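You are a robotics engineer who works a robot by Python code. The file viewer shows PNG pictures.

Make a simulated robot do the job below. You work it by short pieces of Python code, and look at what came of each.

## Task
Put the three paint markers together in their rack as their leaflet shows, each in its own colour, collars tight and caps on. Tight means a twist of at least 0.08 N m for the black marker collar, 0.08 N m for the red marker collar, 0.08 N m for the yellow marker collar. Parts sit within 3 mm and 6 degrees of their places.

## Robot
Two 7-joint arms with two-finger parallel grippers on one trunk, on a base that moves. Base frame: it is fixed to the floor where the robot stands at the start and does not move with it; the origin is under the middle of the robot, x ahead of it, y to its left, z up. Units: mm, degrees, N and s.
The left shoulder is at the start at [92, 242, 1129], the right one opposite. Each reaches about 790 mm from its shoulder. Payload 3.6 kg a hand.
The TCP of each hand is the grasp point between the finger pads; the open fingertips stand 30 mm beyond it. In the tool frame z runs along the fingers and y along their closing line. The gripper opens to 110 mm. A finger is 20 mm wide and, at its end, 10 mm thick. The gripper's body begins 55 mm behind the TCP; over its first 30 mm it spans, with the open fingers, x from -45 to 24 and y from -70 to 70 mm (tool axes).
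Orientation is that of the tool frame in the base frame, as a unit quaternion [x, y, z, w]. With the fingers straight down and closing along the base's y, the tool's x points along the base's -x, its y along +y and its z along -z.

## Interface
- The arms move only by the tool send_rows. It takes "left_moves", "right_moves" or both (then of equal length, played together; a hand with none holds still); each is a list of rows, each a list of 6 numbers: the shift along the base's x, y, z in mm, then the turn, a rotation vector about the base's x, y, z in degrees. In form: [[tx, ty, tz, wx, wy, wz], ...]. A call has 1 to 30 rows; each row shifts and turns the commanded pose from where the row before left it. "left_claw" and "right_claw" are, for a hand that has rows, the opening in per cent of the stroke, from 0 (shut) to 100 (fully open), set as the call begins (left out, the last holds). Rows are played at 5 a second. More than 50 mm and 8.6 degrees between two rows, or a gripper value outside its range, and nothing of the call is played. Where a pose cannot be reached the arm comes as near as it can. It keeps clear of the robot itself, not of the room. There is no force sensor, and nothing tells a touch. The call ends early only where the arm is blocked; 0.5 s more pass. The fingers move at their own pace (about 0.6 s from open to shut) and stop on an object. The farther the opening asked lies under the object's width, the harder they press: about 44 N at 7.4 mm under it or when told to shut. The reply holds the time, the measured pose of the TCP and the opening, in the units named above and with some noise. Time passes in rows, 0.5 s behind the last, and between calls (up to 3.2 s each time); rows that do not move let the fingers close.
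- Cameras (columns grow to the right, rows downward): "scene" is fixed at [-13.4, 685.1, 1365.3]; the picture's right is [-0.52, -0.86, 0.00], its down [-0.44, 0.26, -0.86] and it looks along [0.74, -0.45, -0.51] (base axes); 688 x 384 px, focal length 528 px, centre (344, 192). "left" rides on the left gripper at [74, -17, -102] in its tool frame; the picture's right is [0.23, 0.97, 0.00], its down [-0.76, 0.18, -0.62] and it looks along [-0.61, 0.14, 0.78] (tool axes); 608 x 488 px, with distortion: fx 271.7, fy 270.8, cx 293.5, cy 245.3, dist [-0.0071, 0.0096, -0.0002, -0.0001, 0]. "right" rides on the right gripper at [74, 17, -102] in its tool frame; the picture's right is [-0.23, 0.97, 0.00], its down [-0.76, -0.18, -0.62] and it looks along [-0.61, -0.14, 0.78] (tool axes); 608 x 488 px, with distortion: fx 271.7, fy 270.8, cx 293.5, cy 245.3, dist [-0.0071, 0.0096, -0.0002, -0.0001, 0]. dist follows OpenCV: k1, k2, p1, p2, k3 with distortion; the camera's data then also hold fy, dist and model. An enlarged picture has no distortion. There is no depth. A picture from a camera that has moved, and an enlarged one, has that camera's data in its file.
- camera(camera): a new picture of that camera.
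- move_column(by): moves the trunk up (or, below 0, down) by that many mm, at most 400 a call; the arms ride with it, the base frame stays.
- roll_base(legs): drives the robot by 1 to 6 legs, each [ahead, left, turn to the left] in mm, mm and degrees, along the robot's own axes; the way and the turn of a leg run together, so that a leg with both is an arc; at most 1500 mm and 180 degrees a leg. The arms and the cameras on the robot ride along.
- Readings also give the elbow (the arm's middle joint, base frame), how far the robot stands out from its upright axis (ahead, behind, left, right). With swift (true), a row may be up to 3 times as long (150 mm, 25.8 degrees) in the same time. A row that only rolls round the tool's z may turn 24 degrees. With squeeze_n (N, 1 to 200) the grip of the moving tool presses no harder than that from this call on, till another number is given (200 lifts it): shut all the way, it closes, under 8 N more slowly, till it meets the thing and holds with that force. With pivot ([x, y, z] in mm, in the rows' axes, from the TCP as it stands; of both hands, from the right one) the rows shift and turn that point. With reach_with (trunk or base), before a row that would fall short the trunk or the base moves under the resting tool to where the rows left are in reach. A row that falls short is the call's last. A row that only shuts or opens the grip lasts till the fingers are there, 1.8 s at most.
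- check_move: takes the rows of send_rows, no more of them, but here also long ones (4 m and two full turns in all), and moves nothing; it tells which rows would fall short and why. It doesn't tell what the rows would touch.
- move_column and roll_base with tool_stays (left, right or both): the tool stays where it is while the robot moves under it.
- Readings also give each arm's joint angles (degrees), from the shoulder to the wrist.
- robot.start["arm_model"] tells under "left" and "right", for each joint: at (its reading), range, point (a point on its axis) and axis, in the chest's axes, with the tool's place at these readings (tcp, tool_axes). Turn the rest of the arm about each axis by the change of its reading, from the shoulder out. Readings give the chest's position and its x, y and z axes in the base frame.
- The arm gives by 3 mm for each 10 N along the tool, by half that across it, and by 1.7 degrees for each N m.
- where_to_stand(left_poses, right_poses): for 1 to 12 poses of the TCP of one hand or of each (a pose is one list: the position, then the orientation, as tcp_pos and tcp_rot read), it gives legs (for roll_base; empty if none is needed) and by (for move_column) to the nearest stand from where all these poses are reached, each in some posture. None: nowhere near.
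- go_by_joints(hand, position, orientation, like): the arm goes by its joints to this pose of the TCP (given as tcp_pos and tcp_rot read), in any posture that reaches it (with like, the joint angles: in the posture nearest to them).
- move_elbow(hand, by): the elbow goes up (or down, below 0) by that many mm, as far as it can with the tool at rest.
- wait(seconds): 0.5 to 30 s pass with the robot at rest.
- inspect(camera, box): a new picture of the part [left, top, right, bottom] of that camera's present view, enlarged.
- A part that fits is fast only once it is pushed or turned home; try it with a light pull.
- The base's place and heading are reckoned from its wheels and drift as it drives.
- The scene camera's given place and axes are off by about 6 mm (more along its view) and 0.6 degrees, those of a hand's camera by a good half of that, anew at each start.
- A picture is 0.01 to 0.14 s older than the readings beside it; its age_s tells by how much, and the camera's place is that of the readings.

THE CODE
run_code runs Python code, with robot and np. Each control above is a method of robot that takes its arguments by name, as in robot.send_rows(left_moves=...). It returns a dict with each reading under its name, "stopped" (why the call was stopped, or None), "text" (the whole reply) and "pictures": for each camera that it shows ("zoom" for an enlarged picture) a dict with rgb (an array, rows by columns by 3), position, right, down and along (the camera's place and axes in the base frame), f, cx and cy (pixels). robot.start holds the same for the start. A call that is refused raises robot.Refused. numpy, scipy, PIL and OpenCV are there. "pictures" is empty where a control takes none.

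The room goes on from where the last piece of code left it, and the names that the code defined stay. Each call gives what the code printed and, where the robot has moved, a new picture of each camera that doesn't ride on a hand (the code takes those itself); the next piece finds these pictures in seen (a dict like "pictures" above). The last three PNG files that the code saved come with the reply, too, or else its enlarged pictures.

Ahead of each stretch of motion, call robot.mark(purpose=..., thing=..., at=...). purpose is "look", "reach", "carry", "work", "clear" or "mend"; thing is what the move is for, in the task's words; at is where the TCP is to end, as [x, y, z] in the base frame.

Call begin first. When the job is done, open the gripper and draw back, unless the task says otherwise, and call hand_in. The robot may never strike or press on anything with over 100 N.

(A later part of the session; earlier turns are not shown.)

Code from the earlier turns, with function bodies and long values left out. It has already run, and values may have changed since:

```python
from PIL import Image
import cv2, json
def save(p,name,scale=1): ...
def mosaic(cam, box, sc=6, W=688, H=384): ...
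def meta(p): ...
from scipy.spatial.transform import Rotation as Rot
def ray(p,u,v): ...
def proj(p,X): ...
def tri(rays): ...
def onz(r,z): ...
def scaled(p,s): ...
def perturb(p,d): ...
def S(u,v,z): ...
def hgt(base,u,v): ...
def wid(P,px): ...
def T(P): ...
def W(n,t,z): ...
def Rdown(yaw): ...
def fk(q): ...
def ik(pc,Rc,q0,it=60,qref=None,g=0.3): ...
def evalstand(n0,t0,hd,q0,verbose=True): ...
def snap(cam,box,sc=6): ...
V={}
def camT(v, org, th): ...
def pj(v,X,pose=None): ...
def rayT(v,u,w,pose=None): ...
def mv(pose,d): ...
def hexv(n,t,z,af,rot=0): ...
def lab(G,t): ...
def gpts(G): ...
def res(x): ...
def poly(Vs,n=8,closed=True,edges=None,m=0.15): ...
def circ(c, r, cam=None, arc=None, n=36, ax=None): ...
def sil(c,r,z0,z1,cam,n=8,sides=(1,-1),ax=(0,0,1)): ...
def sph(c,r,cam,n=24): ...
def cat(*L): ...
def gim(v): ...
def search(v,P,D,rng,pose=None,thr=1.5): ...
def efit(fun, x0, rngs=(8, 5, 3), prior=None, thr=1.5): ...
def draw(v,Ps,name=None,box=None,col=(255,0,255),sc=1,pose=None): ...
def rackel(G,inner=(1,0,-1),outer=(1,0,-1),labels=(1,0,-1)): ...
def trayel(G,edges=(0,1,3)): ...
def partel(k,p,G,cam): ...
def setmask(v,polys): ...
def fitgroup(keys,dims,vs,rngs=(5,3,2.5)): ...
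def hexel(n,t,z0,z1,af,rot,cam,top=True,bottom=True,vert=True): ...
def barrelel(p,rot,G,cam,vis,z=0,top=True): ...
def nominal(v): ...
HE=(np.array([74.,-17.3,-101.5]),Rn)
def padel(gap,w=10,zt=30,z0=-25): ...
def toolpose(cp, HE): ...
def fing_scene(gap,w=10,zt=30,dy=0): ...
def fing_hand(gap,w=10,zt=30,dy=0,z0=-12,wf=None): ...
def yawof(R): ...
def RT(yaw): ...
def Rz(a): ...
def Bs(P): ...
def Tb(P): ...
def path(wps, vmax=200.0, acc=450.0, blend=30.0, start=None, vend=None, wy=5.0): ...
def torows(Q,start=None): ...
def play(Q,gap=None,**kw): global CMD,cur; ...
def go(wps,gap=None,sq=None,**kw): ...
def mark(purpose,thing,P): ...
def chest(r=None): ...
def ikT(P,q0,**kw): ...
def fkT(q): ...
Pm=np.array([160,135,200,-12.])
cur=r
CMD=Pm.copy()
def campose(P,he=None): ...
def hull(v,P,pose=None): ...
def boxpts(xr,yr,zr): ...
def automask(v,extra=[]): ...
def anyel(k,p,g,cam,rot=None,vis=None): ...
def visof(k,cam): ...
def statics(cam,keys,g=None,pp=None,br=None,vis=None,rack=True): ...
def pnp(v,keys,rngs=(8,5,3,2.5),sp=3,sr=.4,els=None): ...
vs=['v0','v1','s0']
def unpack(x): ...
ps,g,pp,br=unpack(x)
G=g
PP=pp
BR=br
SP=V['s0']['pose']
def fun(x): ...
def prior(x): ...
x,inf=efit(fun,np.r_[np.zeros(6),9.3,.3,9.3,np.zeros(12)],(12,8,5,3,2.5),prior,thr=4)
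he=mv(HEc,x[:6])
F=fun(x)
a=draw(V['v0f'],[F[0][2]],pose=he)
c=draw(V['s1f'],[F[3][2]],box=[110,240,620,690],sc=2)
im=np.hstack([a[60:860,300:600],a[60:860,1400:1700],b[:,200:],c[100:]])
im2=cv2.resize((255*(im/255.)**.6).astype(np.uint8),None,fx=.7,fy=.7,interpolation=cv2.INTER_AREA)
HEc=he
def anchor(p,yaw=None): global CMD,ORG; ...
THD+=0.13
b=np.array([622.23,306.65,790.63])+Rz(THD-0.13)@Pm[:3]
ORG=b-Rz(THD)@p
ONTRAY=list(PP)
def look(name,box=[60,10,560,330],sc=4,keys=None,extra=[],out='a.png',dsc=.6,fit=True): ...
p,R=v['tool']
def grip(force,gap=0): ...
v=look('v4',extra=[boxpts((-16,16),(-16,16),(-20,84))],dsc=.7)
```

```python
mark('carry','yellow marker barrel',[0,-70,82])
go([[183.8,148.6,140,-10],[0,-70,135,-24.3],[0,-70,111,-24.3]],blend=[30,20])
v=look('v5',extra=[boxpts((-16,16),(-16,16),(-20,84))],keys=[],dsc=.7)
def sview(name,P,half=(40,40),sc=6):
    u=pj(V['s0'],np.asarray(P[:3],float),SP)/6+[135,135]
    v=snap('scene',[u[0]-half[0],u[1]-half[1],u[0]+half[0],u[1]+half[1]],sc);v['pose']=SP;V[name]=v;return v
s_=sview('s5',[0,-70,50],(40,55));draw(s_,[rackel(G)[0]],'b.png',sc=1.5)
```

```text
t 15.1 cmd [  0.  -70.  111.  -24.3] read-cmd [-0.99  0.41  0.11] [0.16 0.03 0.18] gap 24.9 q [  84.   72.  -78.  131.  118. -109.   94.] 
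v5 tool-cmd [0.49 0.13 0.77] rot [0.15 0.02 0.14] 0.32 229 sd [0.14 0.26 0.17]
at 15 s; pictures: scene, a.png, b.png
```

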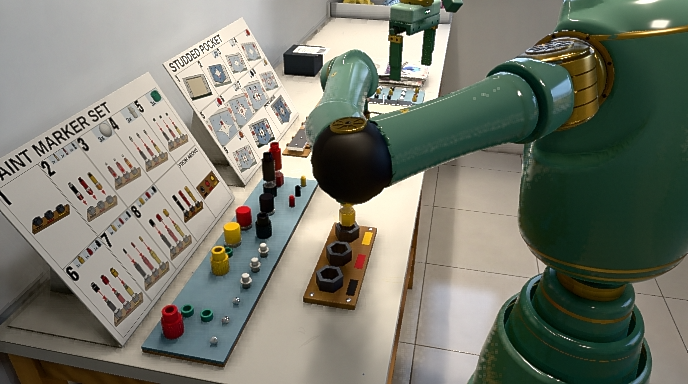

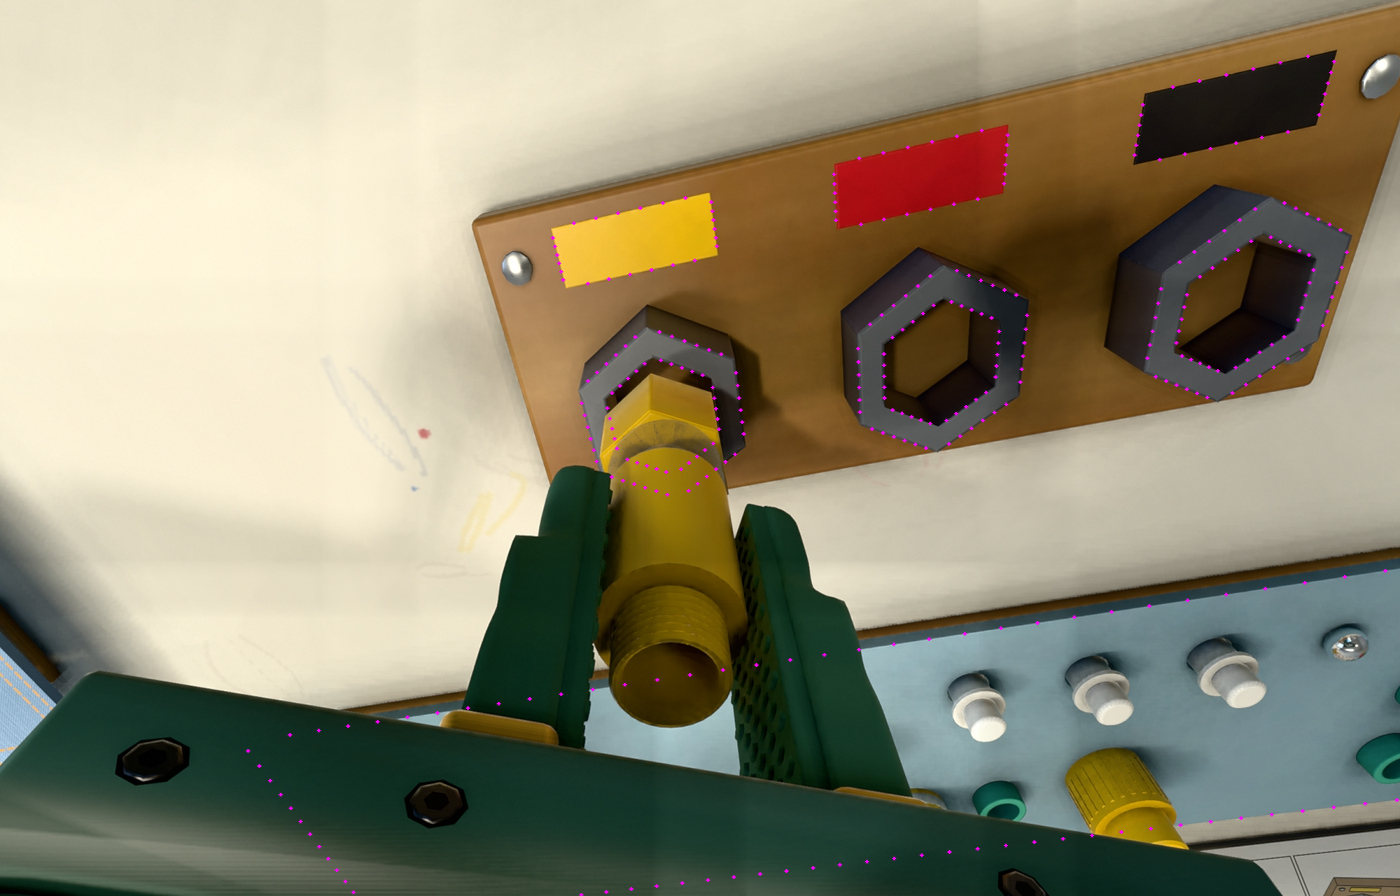

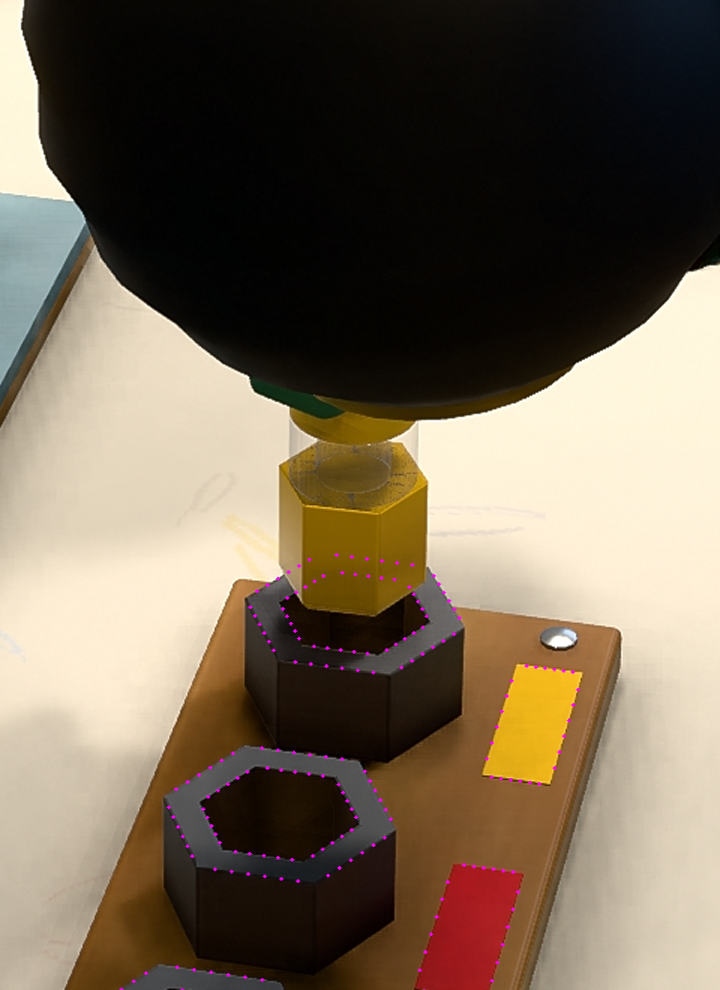

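```python
def unmask(v): return {k:v[k] for k in v if k!='mask'}
def heldbarrel(x,cam,vis,hand):
    R=Rot.from_rotvec(np.radians([x[4],x[5],0])).as_matrix();o=np.array(x[:3]);cl=R.T@(cam-o)
    A=hexv(0,0,G.get('bz0',1.5),G['bhex'],x[3]);B=hexv(0,0,G['bhh'],G['bhex'],x[3]);L=[]
    for i in range(6):
        if vis[i]: L+=[poly(B,6,edges=[i]),poly(A,6,edges=[i])]
        if vis[i] or vis[i-1]: L.append(poly([A[i],B[i]],8,closed=False))
    if hand: L+=[circ([0,0,G['bH']],G['bnr']),circ([0,0,G['bsh']],G['bR'],cl,'near')]
    P,D=cat(*L);return P@R.T+o,D@R.T
def fitbarrel(v,s_,x0):
    vv=[unmask(v)]+([s_] if s_ is not None else [])
    vis=[hexel(x0[0],x0[1],x0[2],x0[2]+24,26,x0[3],w['pose'][0])[0] for w in vv]
    def fun(x): return [(w,w['pose'])+heldbarrel(x,w['pose'][0],vi,w['cam']=='left') for w,vi in zip(vv,vis)]
    x,inf=efit(fun,x0,(7,4,2.5),lambda x:np.r_[x[4:]/.5,(x[2]-x0[2])/1]*.5)
    print('barrel n,t,z,rot,tilt',x,inf['med'],inf['inl'],inf['n'],inf['sd'])
    ims=[]
    for w,_,P,_ in fun(x):
        u=pj(w,np.array(x[:3])+[0,0,25 if w['cam']=='scene' else 55]);sc=2 if w['cam']=='scene' else 1.2
        ims.append(cv2.resize(draw(w,[P],box=[u[0]-240/sc,u[1]-350/sc,u[0]+240/sc,u[1]+350/sc],sc=sc),(480,700)))
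    Image.fromarray((255*(np.hstack(ims)/255.)**.7).astype(np.uint8)).save('c.png')
    return x
xb=fitbarrel(v,s_,[0,-70,29,0,0,0])
```

```text
barrel n,t,z,rot,tilt [  0.76 -70.26  29.43   1.59  -0.18  -0.09] 0.51 122 170 [0.08 0.09 0.11 0.39 0.06 0.07]
at 15 s; pictures: c.png
```

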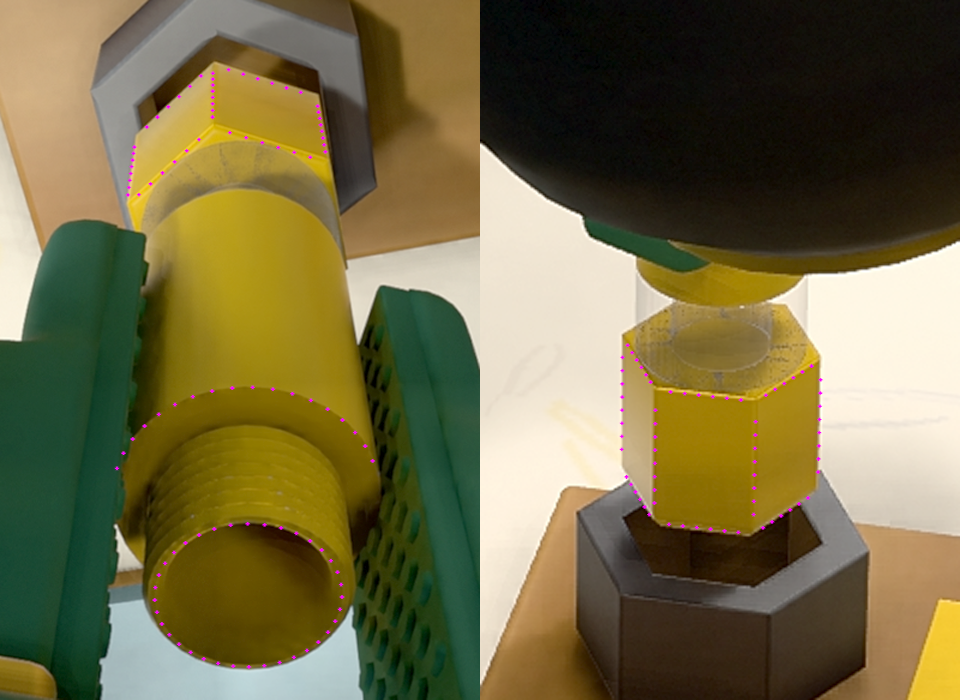

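```python
c=CMD.copy();c[:2]+=[-.7,.26];c[3]-=1.2
def down(c,dz): return c+[0,0,-dz,0]
play([down(c,2),down(c,4.5),down(c,7),down(c,9.5),down(c,12)])
v=look('v6',extra=[boxpts((-16,16),(-16,16),(-20,84))],keys=[],out=None)
s_=sview('s6',[0,-70,50],(40,55))
xb=fitbarrel(v,s_,[0,-70,17.4,0,0,0])
```

```text
t 16.4 cmd [ -0.7  -69.74  99.   -25.5 ] read-cmd [-0.53 -0.76  1.61] [ 0.16  0.03 -0.01] gap 24.9 q [  82.   72.  -79.  131.  115. -108.   92.] 
v6 tool-cmd [ 0.19 -0.08  1.65] rot [ 0.12 -0.09  0.05] 0.36 219 sd [0.13 0.23 0.17]
barrel n,t,z,rot,tilt [ -0.48 -69.8   18.93   0.03   0.04  -0.19] 0.53 134 190 [0.06 0.04 0.13 0.28 0.04 0.06]
at 16 s; pictures: scene, c.png
```

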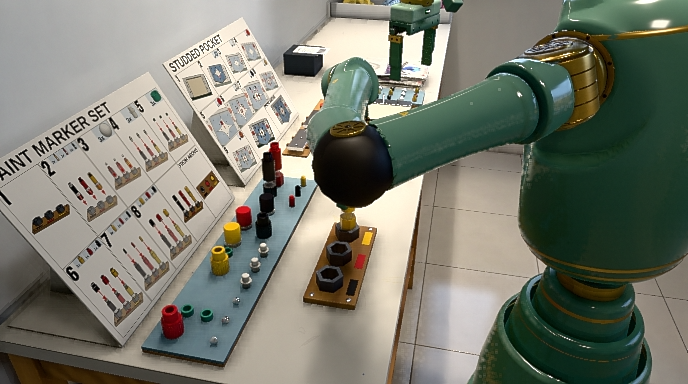

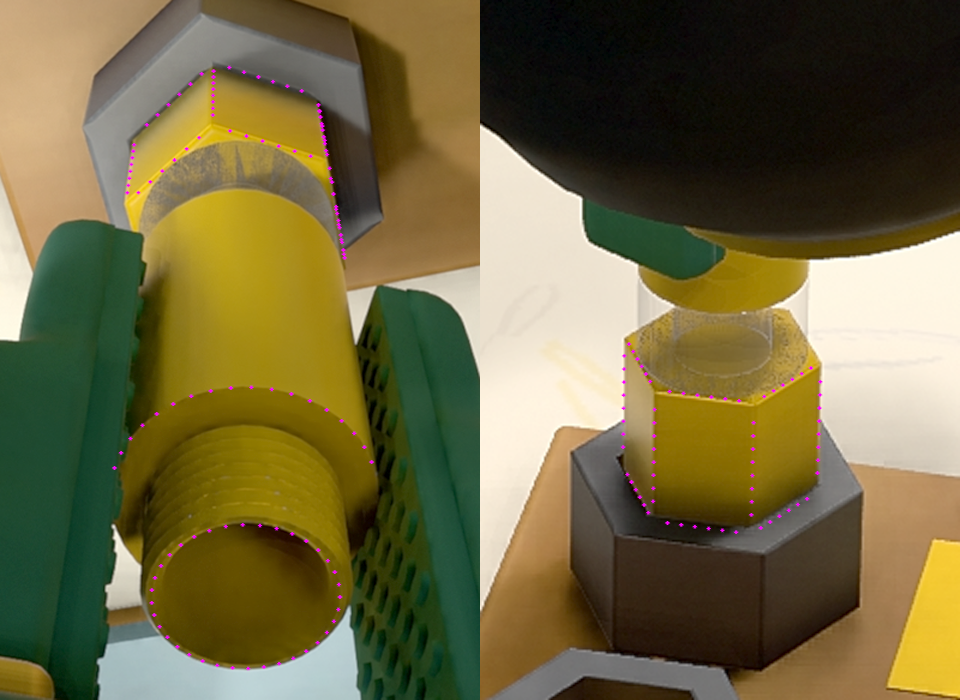

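```python
c=CMD.copy();c[0]+=.15
go([[c[0],c[1],80,c[3]]],vmax=30,acc=100)
v=look('v7',extra=[boxpts((-16,16),(-16,16),(-20,84))],keys=[],out=None)
s_=sview('s7',[0,-70,50],(40,55))
xb=fitbarrel(v,s_,[0,-70,0.5,0,0,0])
```

```text
t 17.6 cmd [ -0.55 -69.74  80.   -25.5 ] read-cmd [ 0.18 -0.36  1.21] [ 0.12 -0.23 -0.13] gap 24.9 q [  79.   71.  -79.  131.  111. -105.   91.] 
v7 tool-cmd [-0.12 -0.05  2.51] rot [ 0.14 -0.27  0.02] 0.4 184 sd [0.16 0.29 0.21]
barrel n,t,z,rot,tilt [ -0.56 -69.75   0.03   0.51   0.09   0.  ] 0.42 120 190 [0.07 0.05 0.15 0.28 0.04 0.06]
at 18 s; pictures: scene, c.png
```

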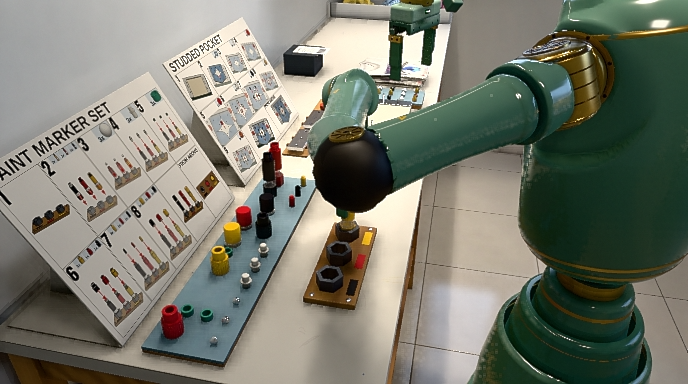

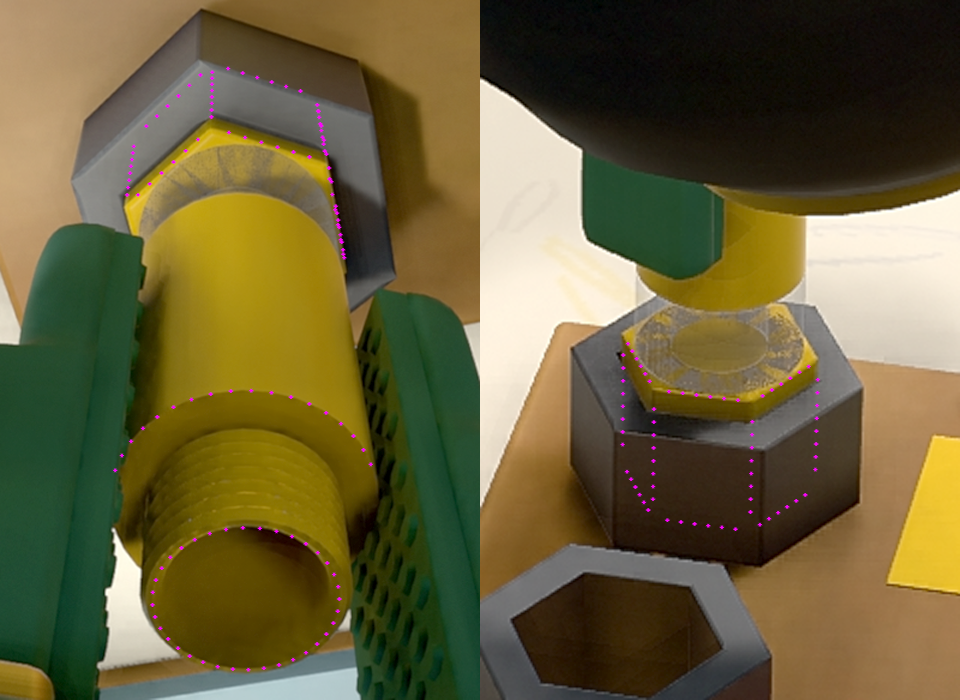

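```python
def sray(u,w): # ray of the plain scene picture, table frame
    return rayT(V['s0'],(u-135)*6,(w-135)*6,SP)
b_=onz(sray(1410/6,831/6+60),-8);o,d=sray(891/6,71/6+60);top=o+d*(b_[1]-o[1])/d[1];print('leaflet',b_,top)
def release(gap): return play([CMD.copy()],gap,squeeze_n=200)
mark('clear','yellow marker barrel',[0,-70,140])
release(42)
mark('reach','black marker barrel',[*PP['kbarrel'],82])
go([[CMD[0],CMD[1],155,CMD[3]],[*PP['kbarrel'],160,-42],[*PP['kbarrel'],141,-42]],blend=[22,15])
v=look('v8',dsc=.6)
```

```text
leaflet [ 260.13 -158.78   -8.  ] [ 408.42 -158.78  253.45]
t 18.1 cmd [ -0.55 -69.74  80.   -25.5 ] read-cmd [-0.38 -0.21 -0.19] [ 0.19 -0.13 -0.13] gap 42.0 q [  79.   71.  -80.  131.  110. -105.   91.] 
t 20.6 cmd [ 186.93 -174.42  141.    -42.  ] read-cmd [0.28 0.55 0.31] [-0.    0.32  0.32] gap 42.0 q [  90.   39.  -72.   76.  121. -122.   59.] 
v8 tool-cmd [1.56 0.76 1.7 ] rot [0.2  0.28 0.31] 0.53 222 sd [0.17 0.14 0.1 ]
at 21 s; pictures: scene, a.png
```

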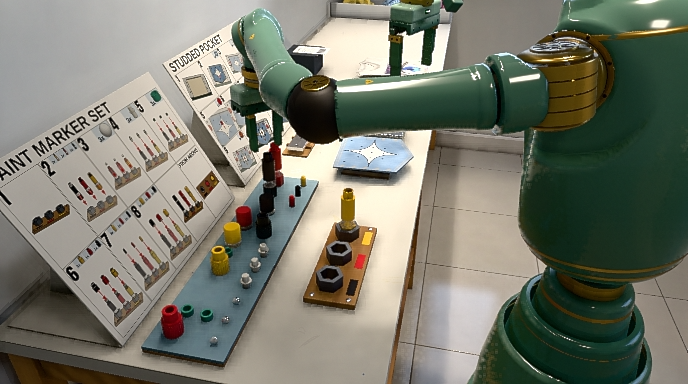

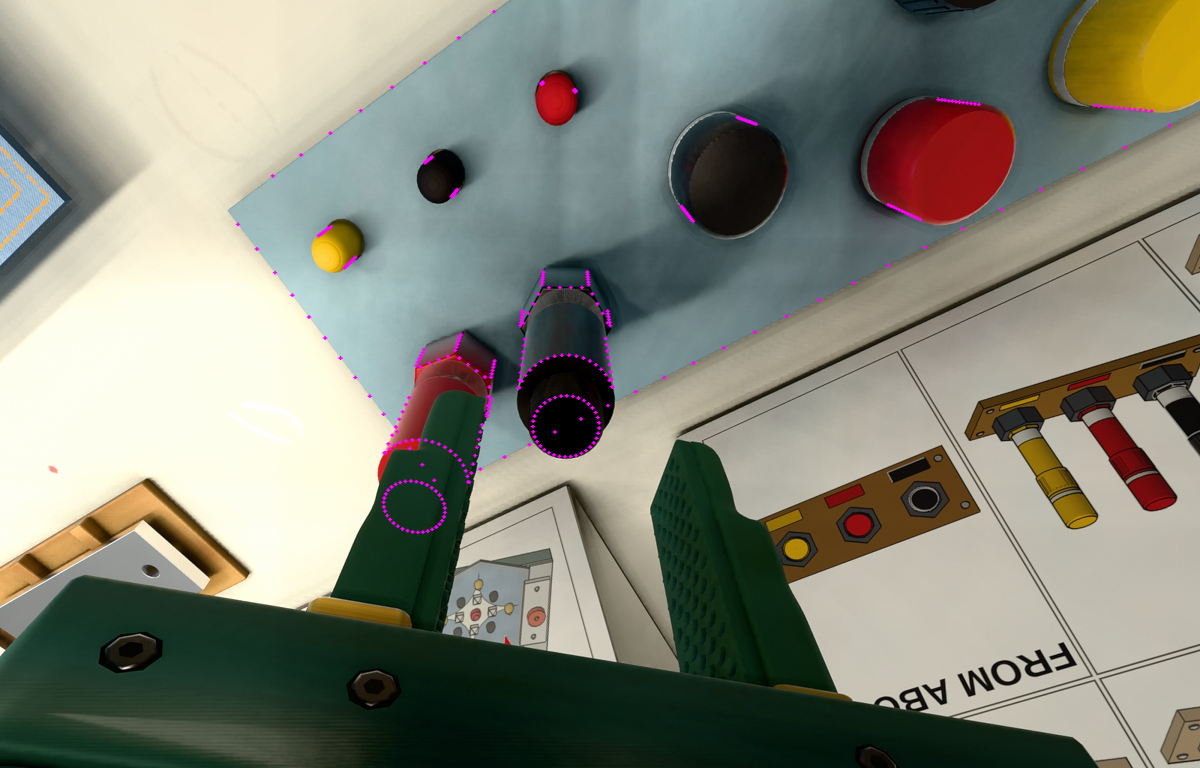

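```python
def err(v): return np.r_[v['tool'][0]-v['cmd'][:3],yawof(v['tool'][1])-v['cmd'][3]]
e=err(v)
tg_=np.r_[PP['kbarrel'],83,-42]-e*[.85,.85,1,0]
go([tg_],vmax=120,acc=300)
v=look('v9',out=None)
grip(20);ONTRAY.remove('kbarrel')
HB=[boxpts((-16,16),(-16,16),(-20,84))]
v=look('v10',extra=HB,out=None)
xb=fitbarrel(v,None,[*PP['kbarrel'],0,BR['kbarrel'],0,0])
```

```text
t 21.8 cmd [ 185.6  -175.07   81.3   -42.  ] read-cmd [-0.08 -0.81  0.31] [0.08 0.24 0.09] gap 42.0 q [  83.   38.  -71.   75.  112. -114.   54.] 
v9 tool-cmd [ 0.74 -0.12  0.81] rot [0.2  0.27 0.19] 0.51 180 sd [0.12 0.1  0.06]
t 23.2 cmd [ 185.6  -175.07   81.3   -42.  ] read-cmd [-0.01 -1.03  0.51] [ 0.24 -0.08  0.09] gap 25.0 q [  83.   38.  -71.   75.  112. -114.   54.] 
v10 tool-cmd [ 1.38  0.45 -0.2 ] rot [-0.27  0.43  0.16] 0.42 107 sd [0.27 0.28 0.18]
barrel n,t,z,rot,tilt [ 185.9  -174.57    0.27    1.98   -0.55   -0.16] 0.41 103 122 [0.07 0.06 0.2  0.3  0.04 0.07]
at 23 s; pictures: scene, c.png
```

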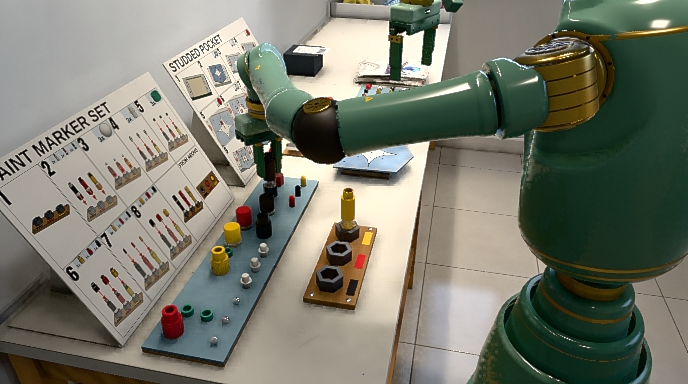

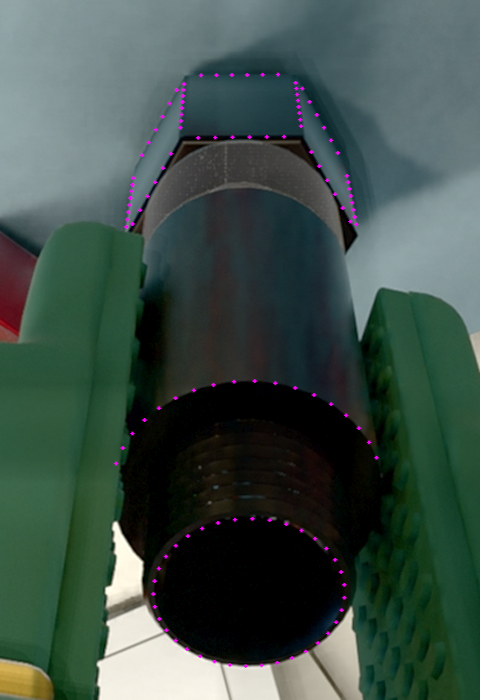

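```python
PP['ring3']=np.array([191.0,35.9])
mark('carry','black marker barrel',[0,70,82])
go([[CMD[0],CMD[1],150,-42],[0,70,140,-44],[-.4,70,110,-44]],blend=[25,20])
v=look('v11',extra=HB,out='a.png',dsc=.5,keys=[k for k in ONTRAY if k!='ring3'])
s_=sview('s11',[0,70,50],(45,60))
xb=fitbarrel(v,s_,[0,70,29,0,0,0])
```

```text
t 26.1 cmd [ -0.4  70.  110.  -44. ] read-cmd [-1.83  0.14 -0.79] [0.   0.32 0.14] gap 25.0 q [ 77. 100. -75. 132. 116. -96.  43.] 
v11 tool-cmd [-2.42 -0.04  0.56] rot [ 0.19 -0.3   0.22] 0.66 276 sd [0.26 0.24 0.23]
barrel n,t,z,rot,tilt [-0.24 70.52 28.07  3.21  0.52  0.6 ] 0.83 83 190 [0.1  0.08 0.17 0.36 0.07 0.09]
at 26 s; pictures: scene, a.png, c.png
```

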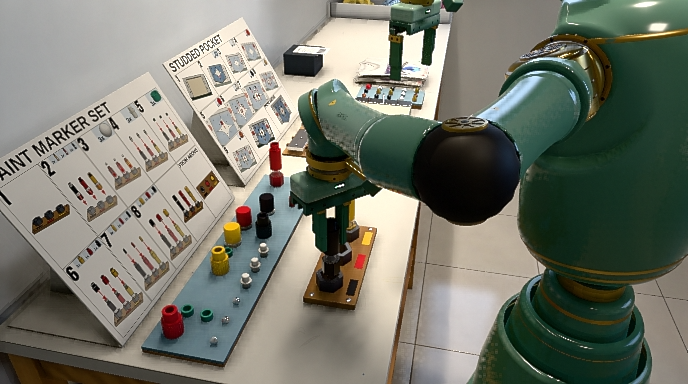

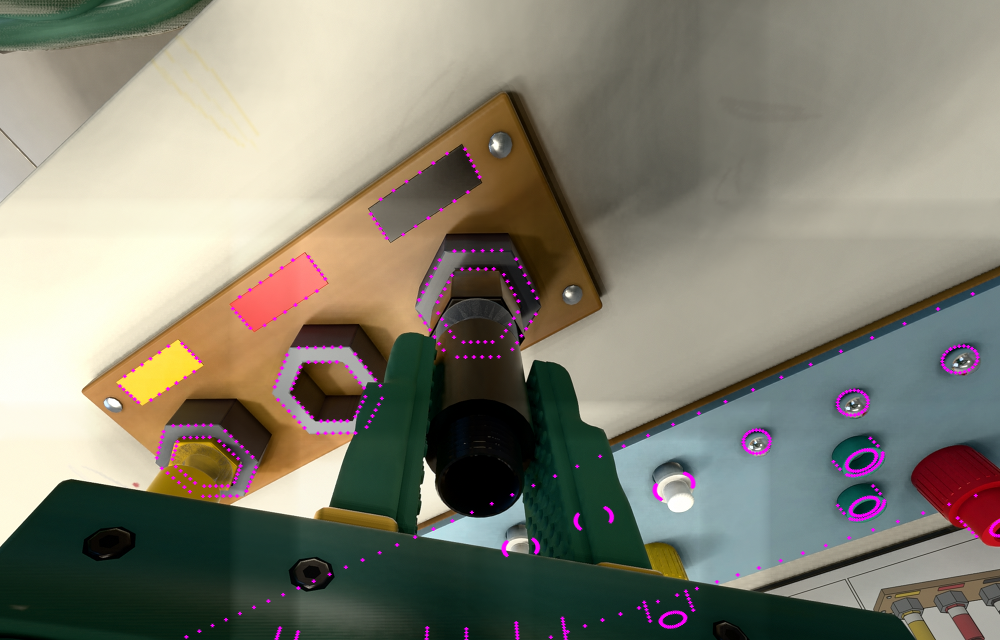

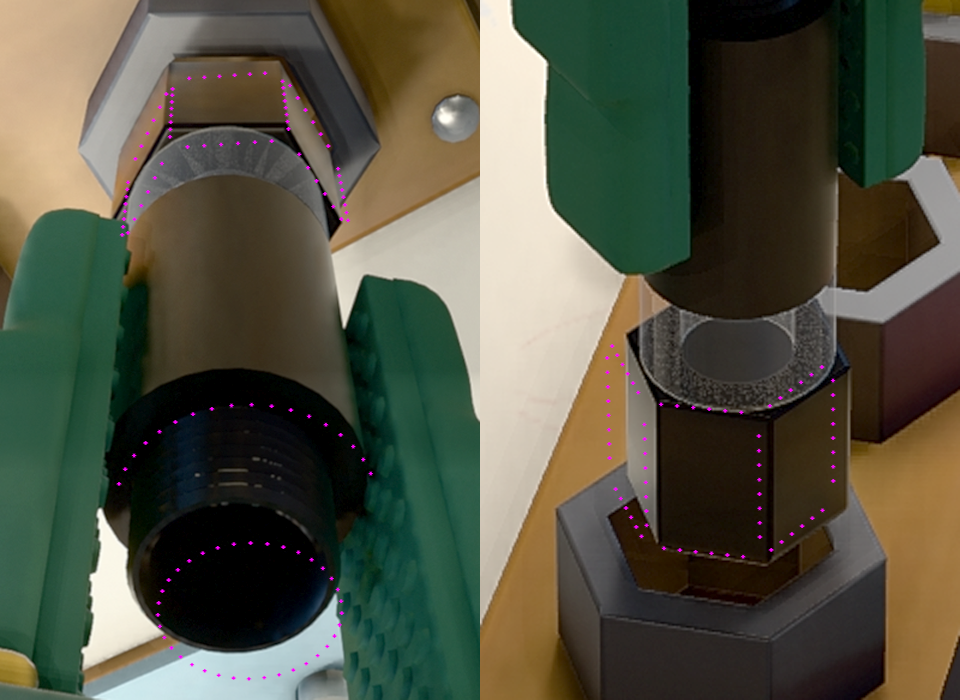

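```python
def inhand(v,X): p,R=v['tool'];return R.T@(np.asarray(X[:3])-p)
def outhand(v,h): p,R=v['tool'];return R@h+p
h=inhand(V['v10'],[185.9,-174.57,.27]);print(h)
xb=fitbarrel(v,s_,[*outhand(v,h),0,0,0])
print(inhand(v,xb))
```

```text
[ 0.64  0.01 80.84]
barrel n,t,z,rot,tilt [-2.35 70.46 28.11  1.16  0.08 -0.3 ] 0.79 134 190 [0.08 0.06 0.13 0.32 0.05 0.08]
[ 0.14  0.2  82.45]
at 26 s; pictures: c.png
```

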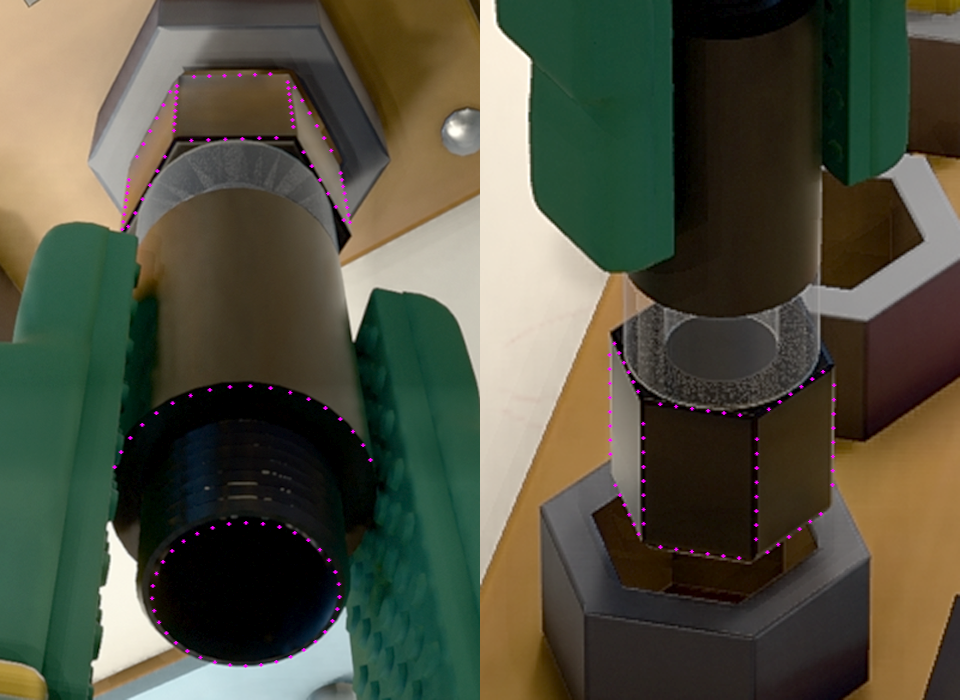

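```python
h=inhand(v,xb)
c=CMD+[2.1,-.45,0,-1.]
play([(CMD+down(c,3))/2,down(c,4)])
KS=lambda:[k for k in ONTRAY if k!='ring3']
v=look('v12',extra=HB,out=None,keys=KS())
s_=sview('s12',[0,70,50],(45,60))
xb=fitbarrel(v,s_,[*outhand(v,h),0,0,0])
```

```text
t 26.9 cmd [  1.7   69.55 106.   -45.  ] read-cmd [ 0.01 -0.36  1.21] [ 0.24 -0.08 -0.  ] gap 25.0 q [ 77.  99. -76. 132. 115. -96.  41.] 
v12 tool-cmd [-0.32 -0.21  0.74] rot [ 0.26 -0.16  0.01] 0.28 398 sd [0.16 0.18 0.15]
barrel n,t,z,rot,tilt [ 1.51 69.97 24.33 -0.68  0.11 -0.42] 0.63 160 190 [0.07 0.07 0.13 0.37 0.05 0.06]
at 27 s; pictures: scene, c.png
```

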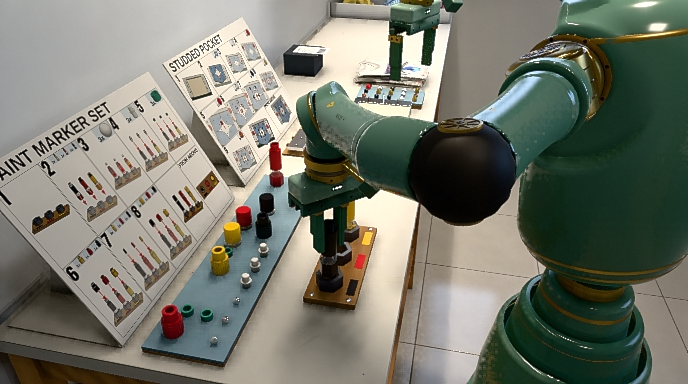

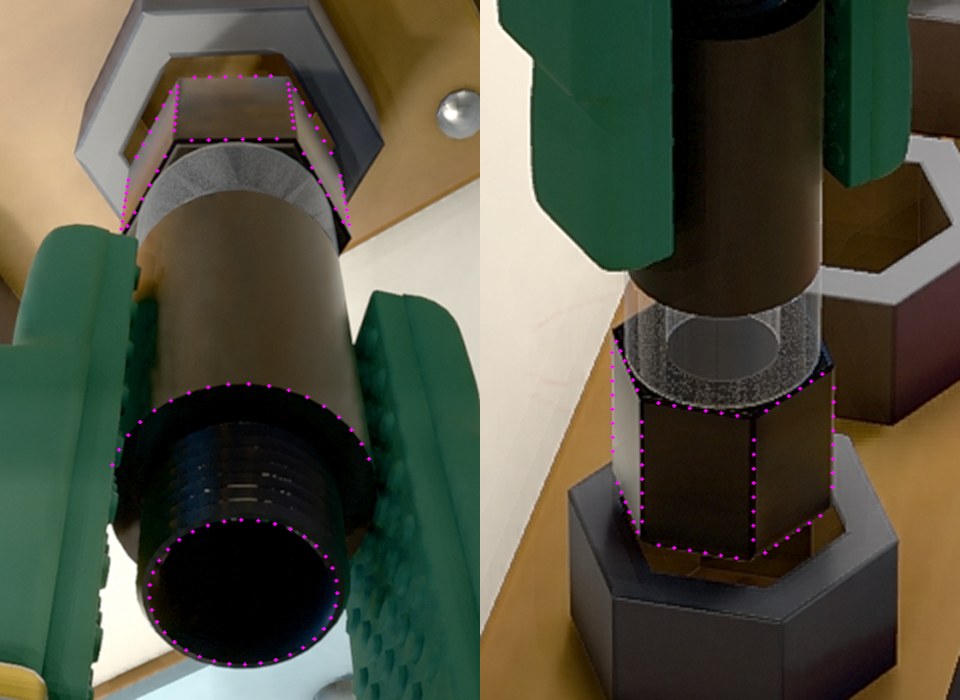

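```python
def wait(s=.5):
    global cur
    cur=robot.wait(seconds=s);print('t',cur['time'],'read-cmd',Tb(cur['left_tcp_pos'])-CMD[:3],'gap',cur['left_finger_gap'])
v=look('v12b',extra=HB,out=None,keys=KS())
print(v['position'],V['v12']['position'])
wait(.5)
v=look('v13',extra=HB,out=None,keys=KS());print(v['position'])
s_=sview('s13',[0,70,50],(45,60))
xb=fitbarrel(v,s_,[*outhand(v,h),0,0,0])
for k in V:
    if 'tool' in V[k]:
        w=V[k];cp=camT(w,ORG,THD);p,R=toolpose(cp,HE);print(k,'vis-cmd',w['tool'][0]-w['cmd'][:3],'camread-cmd',p-w['cmd'][:3],'read-cmd',Tb(w['tcp'])-w['cmd'][:3])
```

```text
v12b tool-cmd [-0.32 -0.21  0.74] rot [ 0.25 -0.16  0.01] 0.29 396 sd [0.16 0.18 0.15]
[ 499.9  335.  1001.4] [ 499.9  335.  1001.4]
t 27.4 read-cmd [ 0.01 -0.36  1.21] gap 25.0
v13 tool-cmd [-0.32 -0.34  0.8 ] rot [ 0.25 -0.17  0.04] 0.27 401 sd [0.15 0.17 0.14]
[ 500.   335.  1001.4]
barrel n,t,z,rot,tilt [ 1.43 69.87 24.69 -0.77  0.06 -0.45] 0.57 153 190 [0.07 0.06 0.15 0.34 0.04 0.06]
v2 vis-cmd [ 0.03 -1.   -0.06] camread-cmd [ 0.76 -1.04 -0.17] read-cmd [-1.09 -1.73  0.21]
v3 vis-cmd [-0.01 -0.43  0.36] camread-cmd [-0.7  -0.97 -0.11] read-cmd [-0.53  0.08 -0.39]
v4 vis-cmd [ 0.72 -0.49  1.14] camread-cmd [0.61 0.16 1.52] read-cmd [0.68 0.4  0.21]
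v5 vis-cmd [0.49 0.13 0.77] camread-cmd [-0.24  0.22  0.89] read-cmd [-0.99  0.41  0.11]
v6 vis-cmd [ 0.19 -0.08  1.65] camread-cmd [ 0.73 -1.13  1.72] read-cmd [-0.53 -0.76  1.61]
v7 vis-cmd [-0.12 -0.05  2.51] camread-cmd [-1.74 -0.01  2.56] read-cmd [ 0.18 -0.36  1.21]
v8 vis-cmd [1.56 0.76 1.7 ] camread-cmd [1.55 0.66 0.34] read-cmd [0.28 0.55 0.31]
v9 vis-cmd [ 0.74 -0.12  0.81] camread-cmd [-0.36 -0.3   0.58] read-cmd [-0.08 -0.81  0.31]
v10 vis-cmd [ 1.38  0.45 -0.2 ] camread-cmd [ 0.18 -0.89  1.18] read-cmd [-0.01 -1.03  0.51]
v11 vis-cmd [-2.42 -0.04  0.56] camread-cmd [-1.15  0.44  0.7 ] read-cmd [-1.83  0.14 -0.79]
v12 vis-cmd [-0.32 -0.21  0.74] camread-cmd [-0.96 -0.93  1.31] read-cmd [ 0.01 -0.36  1.21]
v12b vis-cmd [-0.32 -0.21  0.74] camread-cmd [-0.96 -0.93  1.31] read-cmd [ 0.01 -0.36  1.21]
v13 vis-cmd [-0.32 -0.34  0.8 ] camread-cmd [-0.86 -1.01  1.33] read-cmd [ 0.01 -0.36  1.21]
at 27 s; pictures: scene, c.png
```

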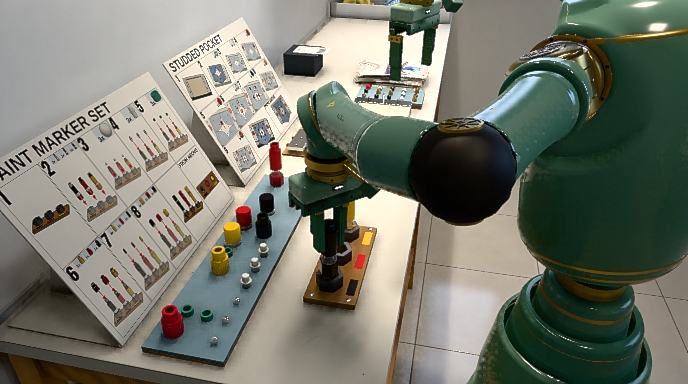

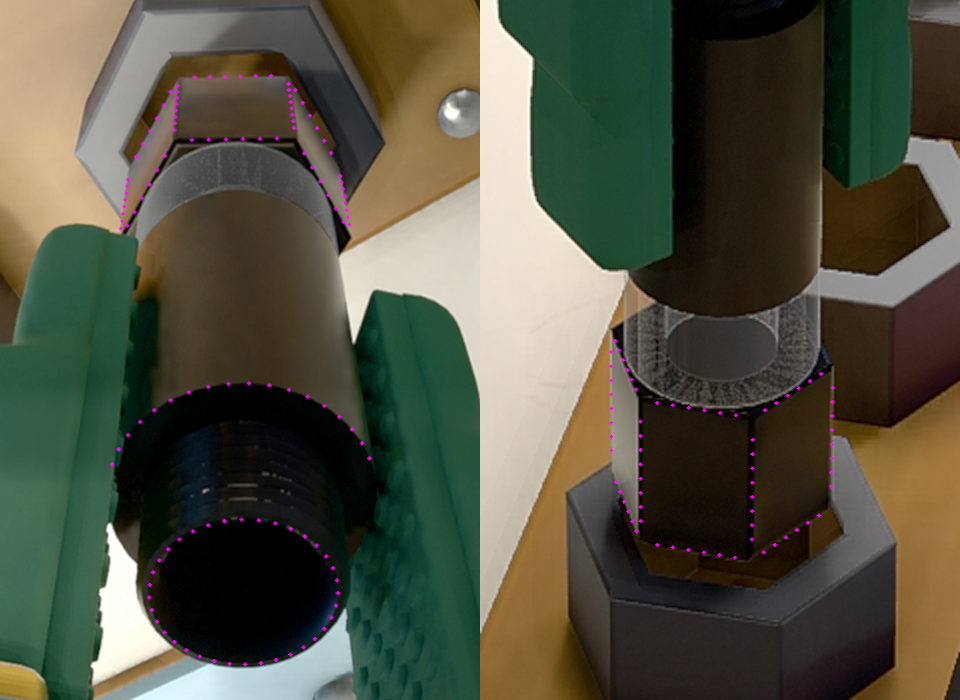

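```python
h=inhand(v,xb)
c=CMD+[-1.45,.1,0,.4]
play([down(c,.3),down(c,1),down(c,3),down(c,5.5),down(c,8)])
v=look('v14',extra=HB,out=None,keys=KS())
s_=sview('s14',[0,70,50],(45,60))
xb=fitbarrel(v,s_,[*outhand(v,h),0,0,0])
```

```text
t 28.7 cmd [  0.25  69.65  98.   -44.6 ] read-cmd [-0.58  0.23  1.31] [ 0.24 -0.08  0.06] gap 25.0 q [ 76.  99. -76. 132. 113. -94.  42.] 
v14 tool-cmd [-0.4  -0.27  1.12] rot [ 0.25 -0.11  0.14] 0.28 376 sd [0.17 0.19 0.17]
barrel n,t,z,rot,tilt [ 0.08 70.17 18.16 -0.72 -0.01 -0.94] 0.63 140 190 [0.07 0.07 0.13 0.36 0.05 0.07]
at 29 s; pictures: scene, c.png
```

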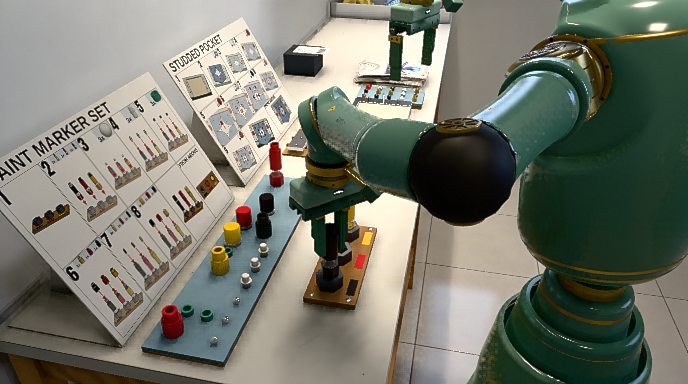

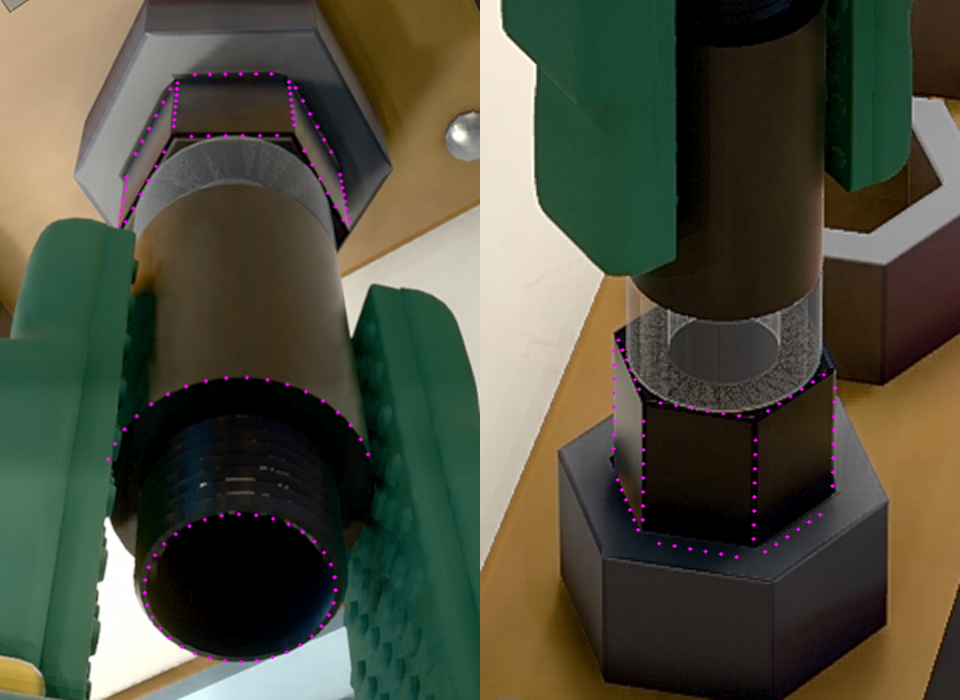

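```python
go([[CMD[0],CMD[1],80,CMD[3]]],vmax=30,acc=100)
v=look('v15',extra=HB,out=None,keys=KS())
print('barrel bottom',outhand(v,h))
assert abs(outhand(v,h)[2])<1.2
mark('clear','black marker barrel',[0,70,150])
release(42)
mark('reach','red marker barrel',[*PP['rbarrel'],82])
def arrive(wps,final,gap=None,slow=(6,3,1.2,0,0),**kw):
    # travel, ending in a slow straight descent onto `final`
    final=np.array(final,float);Q=path(list(wps)+[final+[0,0,slow[0]+4,0]],**kw)
    Q=np.vstack([Q]+[final+[0,0,s_,0] for s_ in slow])
    return play(Q,gap)
arrive([[CMD[0],CMD[1],165,CMD[3]],[*PP['rbarrel'],172,-3]],[*PP['rbarrel'],140,-3],blend=[25,15])
v=look('v16',dsc=.5,keys=KS())
s_=sview('s16',[0,0,60],(50,70));draw(s_,[circ([0,t_,99],8.2)[0] for t_ in(70,-70)],'b.png')
```

```text
t 29.9 cmd [  0.25  69.65  80.   -44.6 ] read-cmd [-1.43 -0.03  2.01] [ 0.32 -0.17  0.17] gap 25.0 q [ 74.  98. -78. 131. 109. -90.  41.] 
v15 tool-cmd [ 0.23 -0.67  1.8 ] rot [0.29 0.13 0.13] 0.53 191 sd [0.31 0.38 0.29]
barrel bottom [ 0.1  69.7  -0.31]
t 30.8 cmd [  0.25  69.65  80.   -44.6 ] read-cmd [-1.68 -1.51  0.31] [0.   0.   0.06] gap 42.3 q [ 74.  98. -79. 131. 109. -90.  40.] 
t 34.9 cmd [ 188.13 -221.55  140.     -3.  ] read-cmd [-0.49 -1.01  0.91] [ 0.06 -0.15 -0.06] gap 42.3 q [  92.   32.  -74.   70.  120. -120.   98.] 
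v16 tool-cmd [ 0.68 -0.26  1.11] rot [ 0.17 -0.2   0.05] 0.52 279 sd [0.2  0.15 0.15]
at 35 s; pictures: scene, a.png, b.png
```

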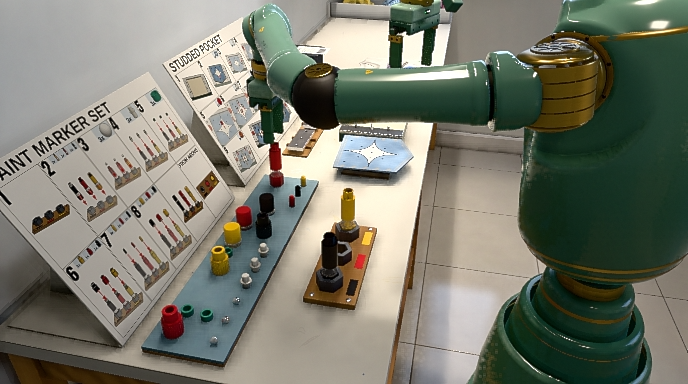

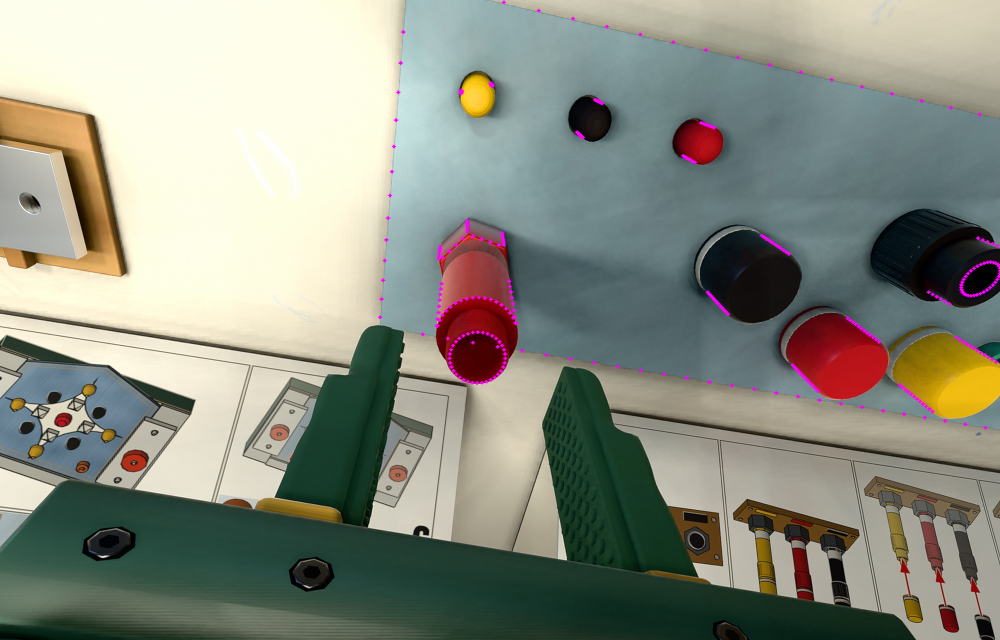

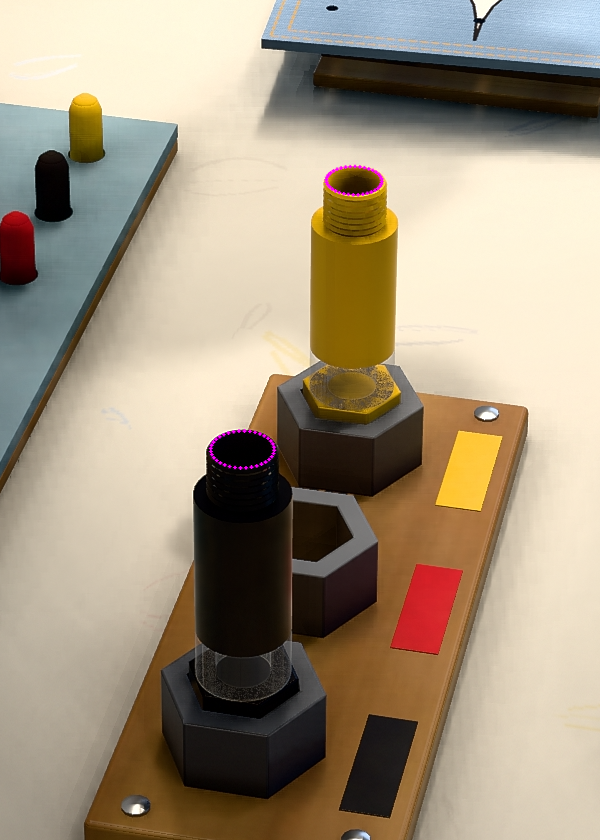

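```python
e=err(v)
go([np.r_[PP['rbarrel'],82.5,-3]-e*[.85,.85,1,0]],vmax=120,acc=300)
grip(20);ONTRAY.remove('rbarrel')
v=look('v17',extra=HB,out=None,keys=KS())
xb=fitbarrel(v,None,[*PP['rbarrel'],0,BR['rbarrel'],0,0])
h=inhand(v,xb);print(h)
assert 24<cur['left_finger_gap']<26 and abs(xb[3]-22)<3
yw=CMD[3]-xb[3]
mark('carry','red marker barrel',[0,0,82])
o=RT(yw)@h
fin=np.array([-o[0]+.2,-o[1]+.2,108,yw])
arrive([[CMD[0],CMD[1],155,CMD[3]],[60,-30,150,yw],[fin[0],fin[1],145,yw]],fin,blend=[25,40,15])
v=look('v18',extra=HB,out='a.png',dsc=.5,keys=KS())
s_=sview('s18',[0,0,50],(45,60))
xb=fitbarrel(v,None,[*outhand(v,h),0,0,0]);draw(s_,[heldbarrel(xb,SP[0],hexel(0,0,26,50,26,0,SP[0])[0],False)[0]],'b.png')
```

```text
t 36.2 cmd [ 187.55 -221.32   81.39   -3.  ] read-cmd [ 0.39 -0.39  0.62] [ 0.06 -0.15 -0.06] gap 42.3 q [  86.   31.  -74.   68.  112. -113.   93.] 
t 37.8 cmd [ 187.55 -221.32   81.39   -3.  ] read-cmd [-1.15  0.22  2.02] [ 0.05  0.1  -0.17] gap 24.8 q [  86.   31.  -74.   68.  112. -113.   93.] 
v17 tool-cmd [1.05 0.24 2.04] rot [0.15 0.27 0.06] 0.42 123 sd [0.41 0.36 0.4 ]
barrel n,t,z,rot,tilt [ 187.14 -220.99    1.4    21.42    0.21   -0.17] 0.47 98 122 [0.09 0.05 0.2  0.24 0.05 0.07]
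[ 1.06 -0.17 82.04]
t 41.6 cmd [  1.24  -0.08 108.   -24.42] read-cmd [-0.85 -0.08  0.71] [-0.25  0.04 -0.17] gap 24.8 q [  77.   86.  -73.  133.  116. -103.   79.] 
v18 tool-cmd [ 0.31 -0.13  1.34] rot [-0.17  0.07 -0.11] 0.26 405 sd [0.15 0.18 0.11]
barrel n,t,z,rot,tilt [ 0.18  0.21 27.41 -0.21 -0.04 -0.25] 0.54 98 122 [0.1  0.05 0.21 0.38 0.05 0.09]
at 42 s; pictures: scene, a.png, c.png, b.png
```

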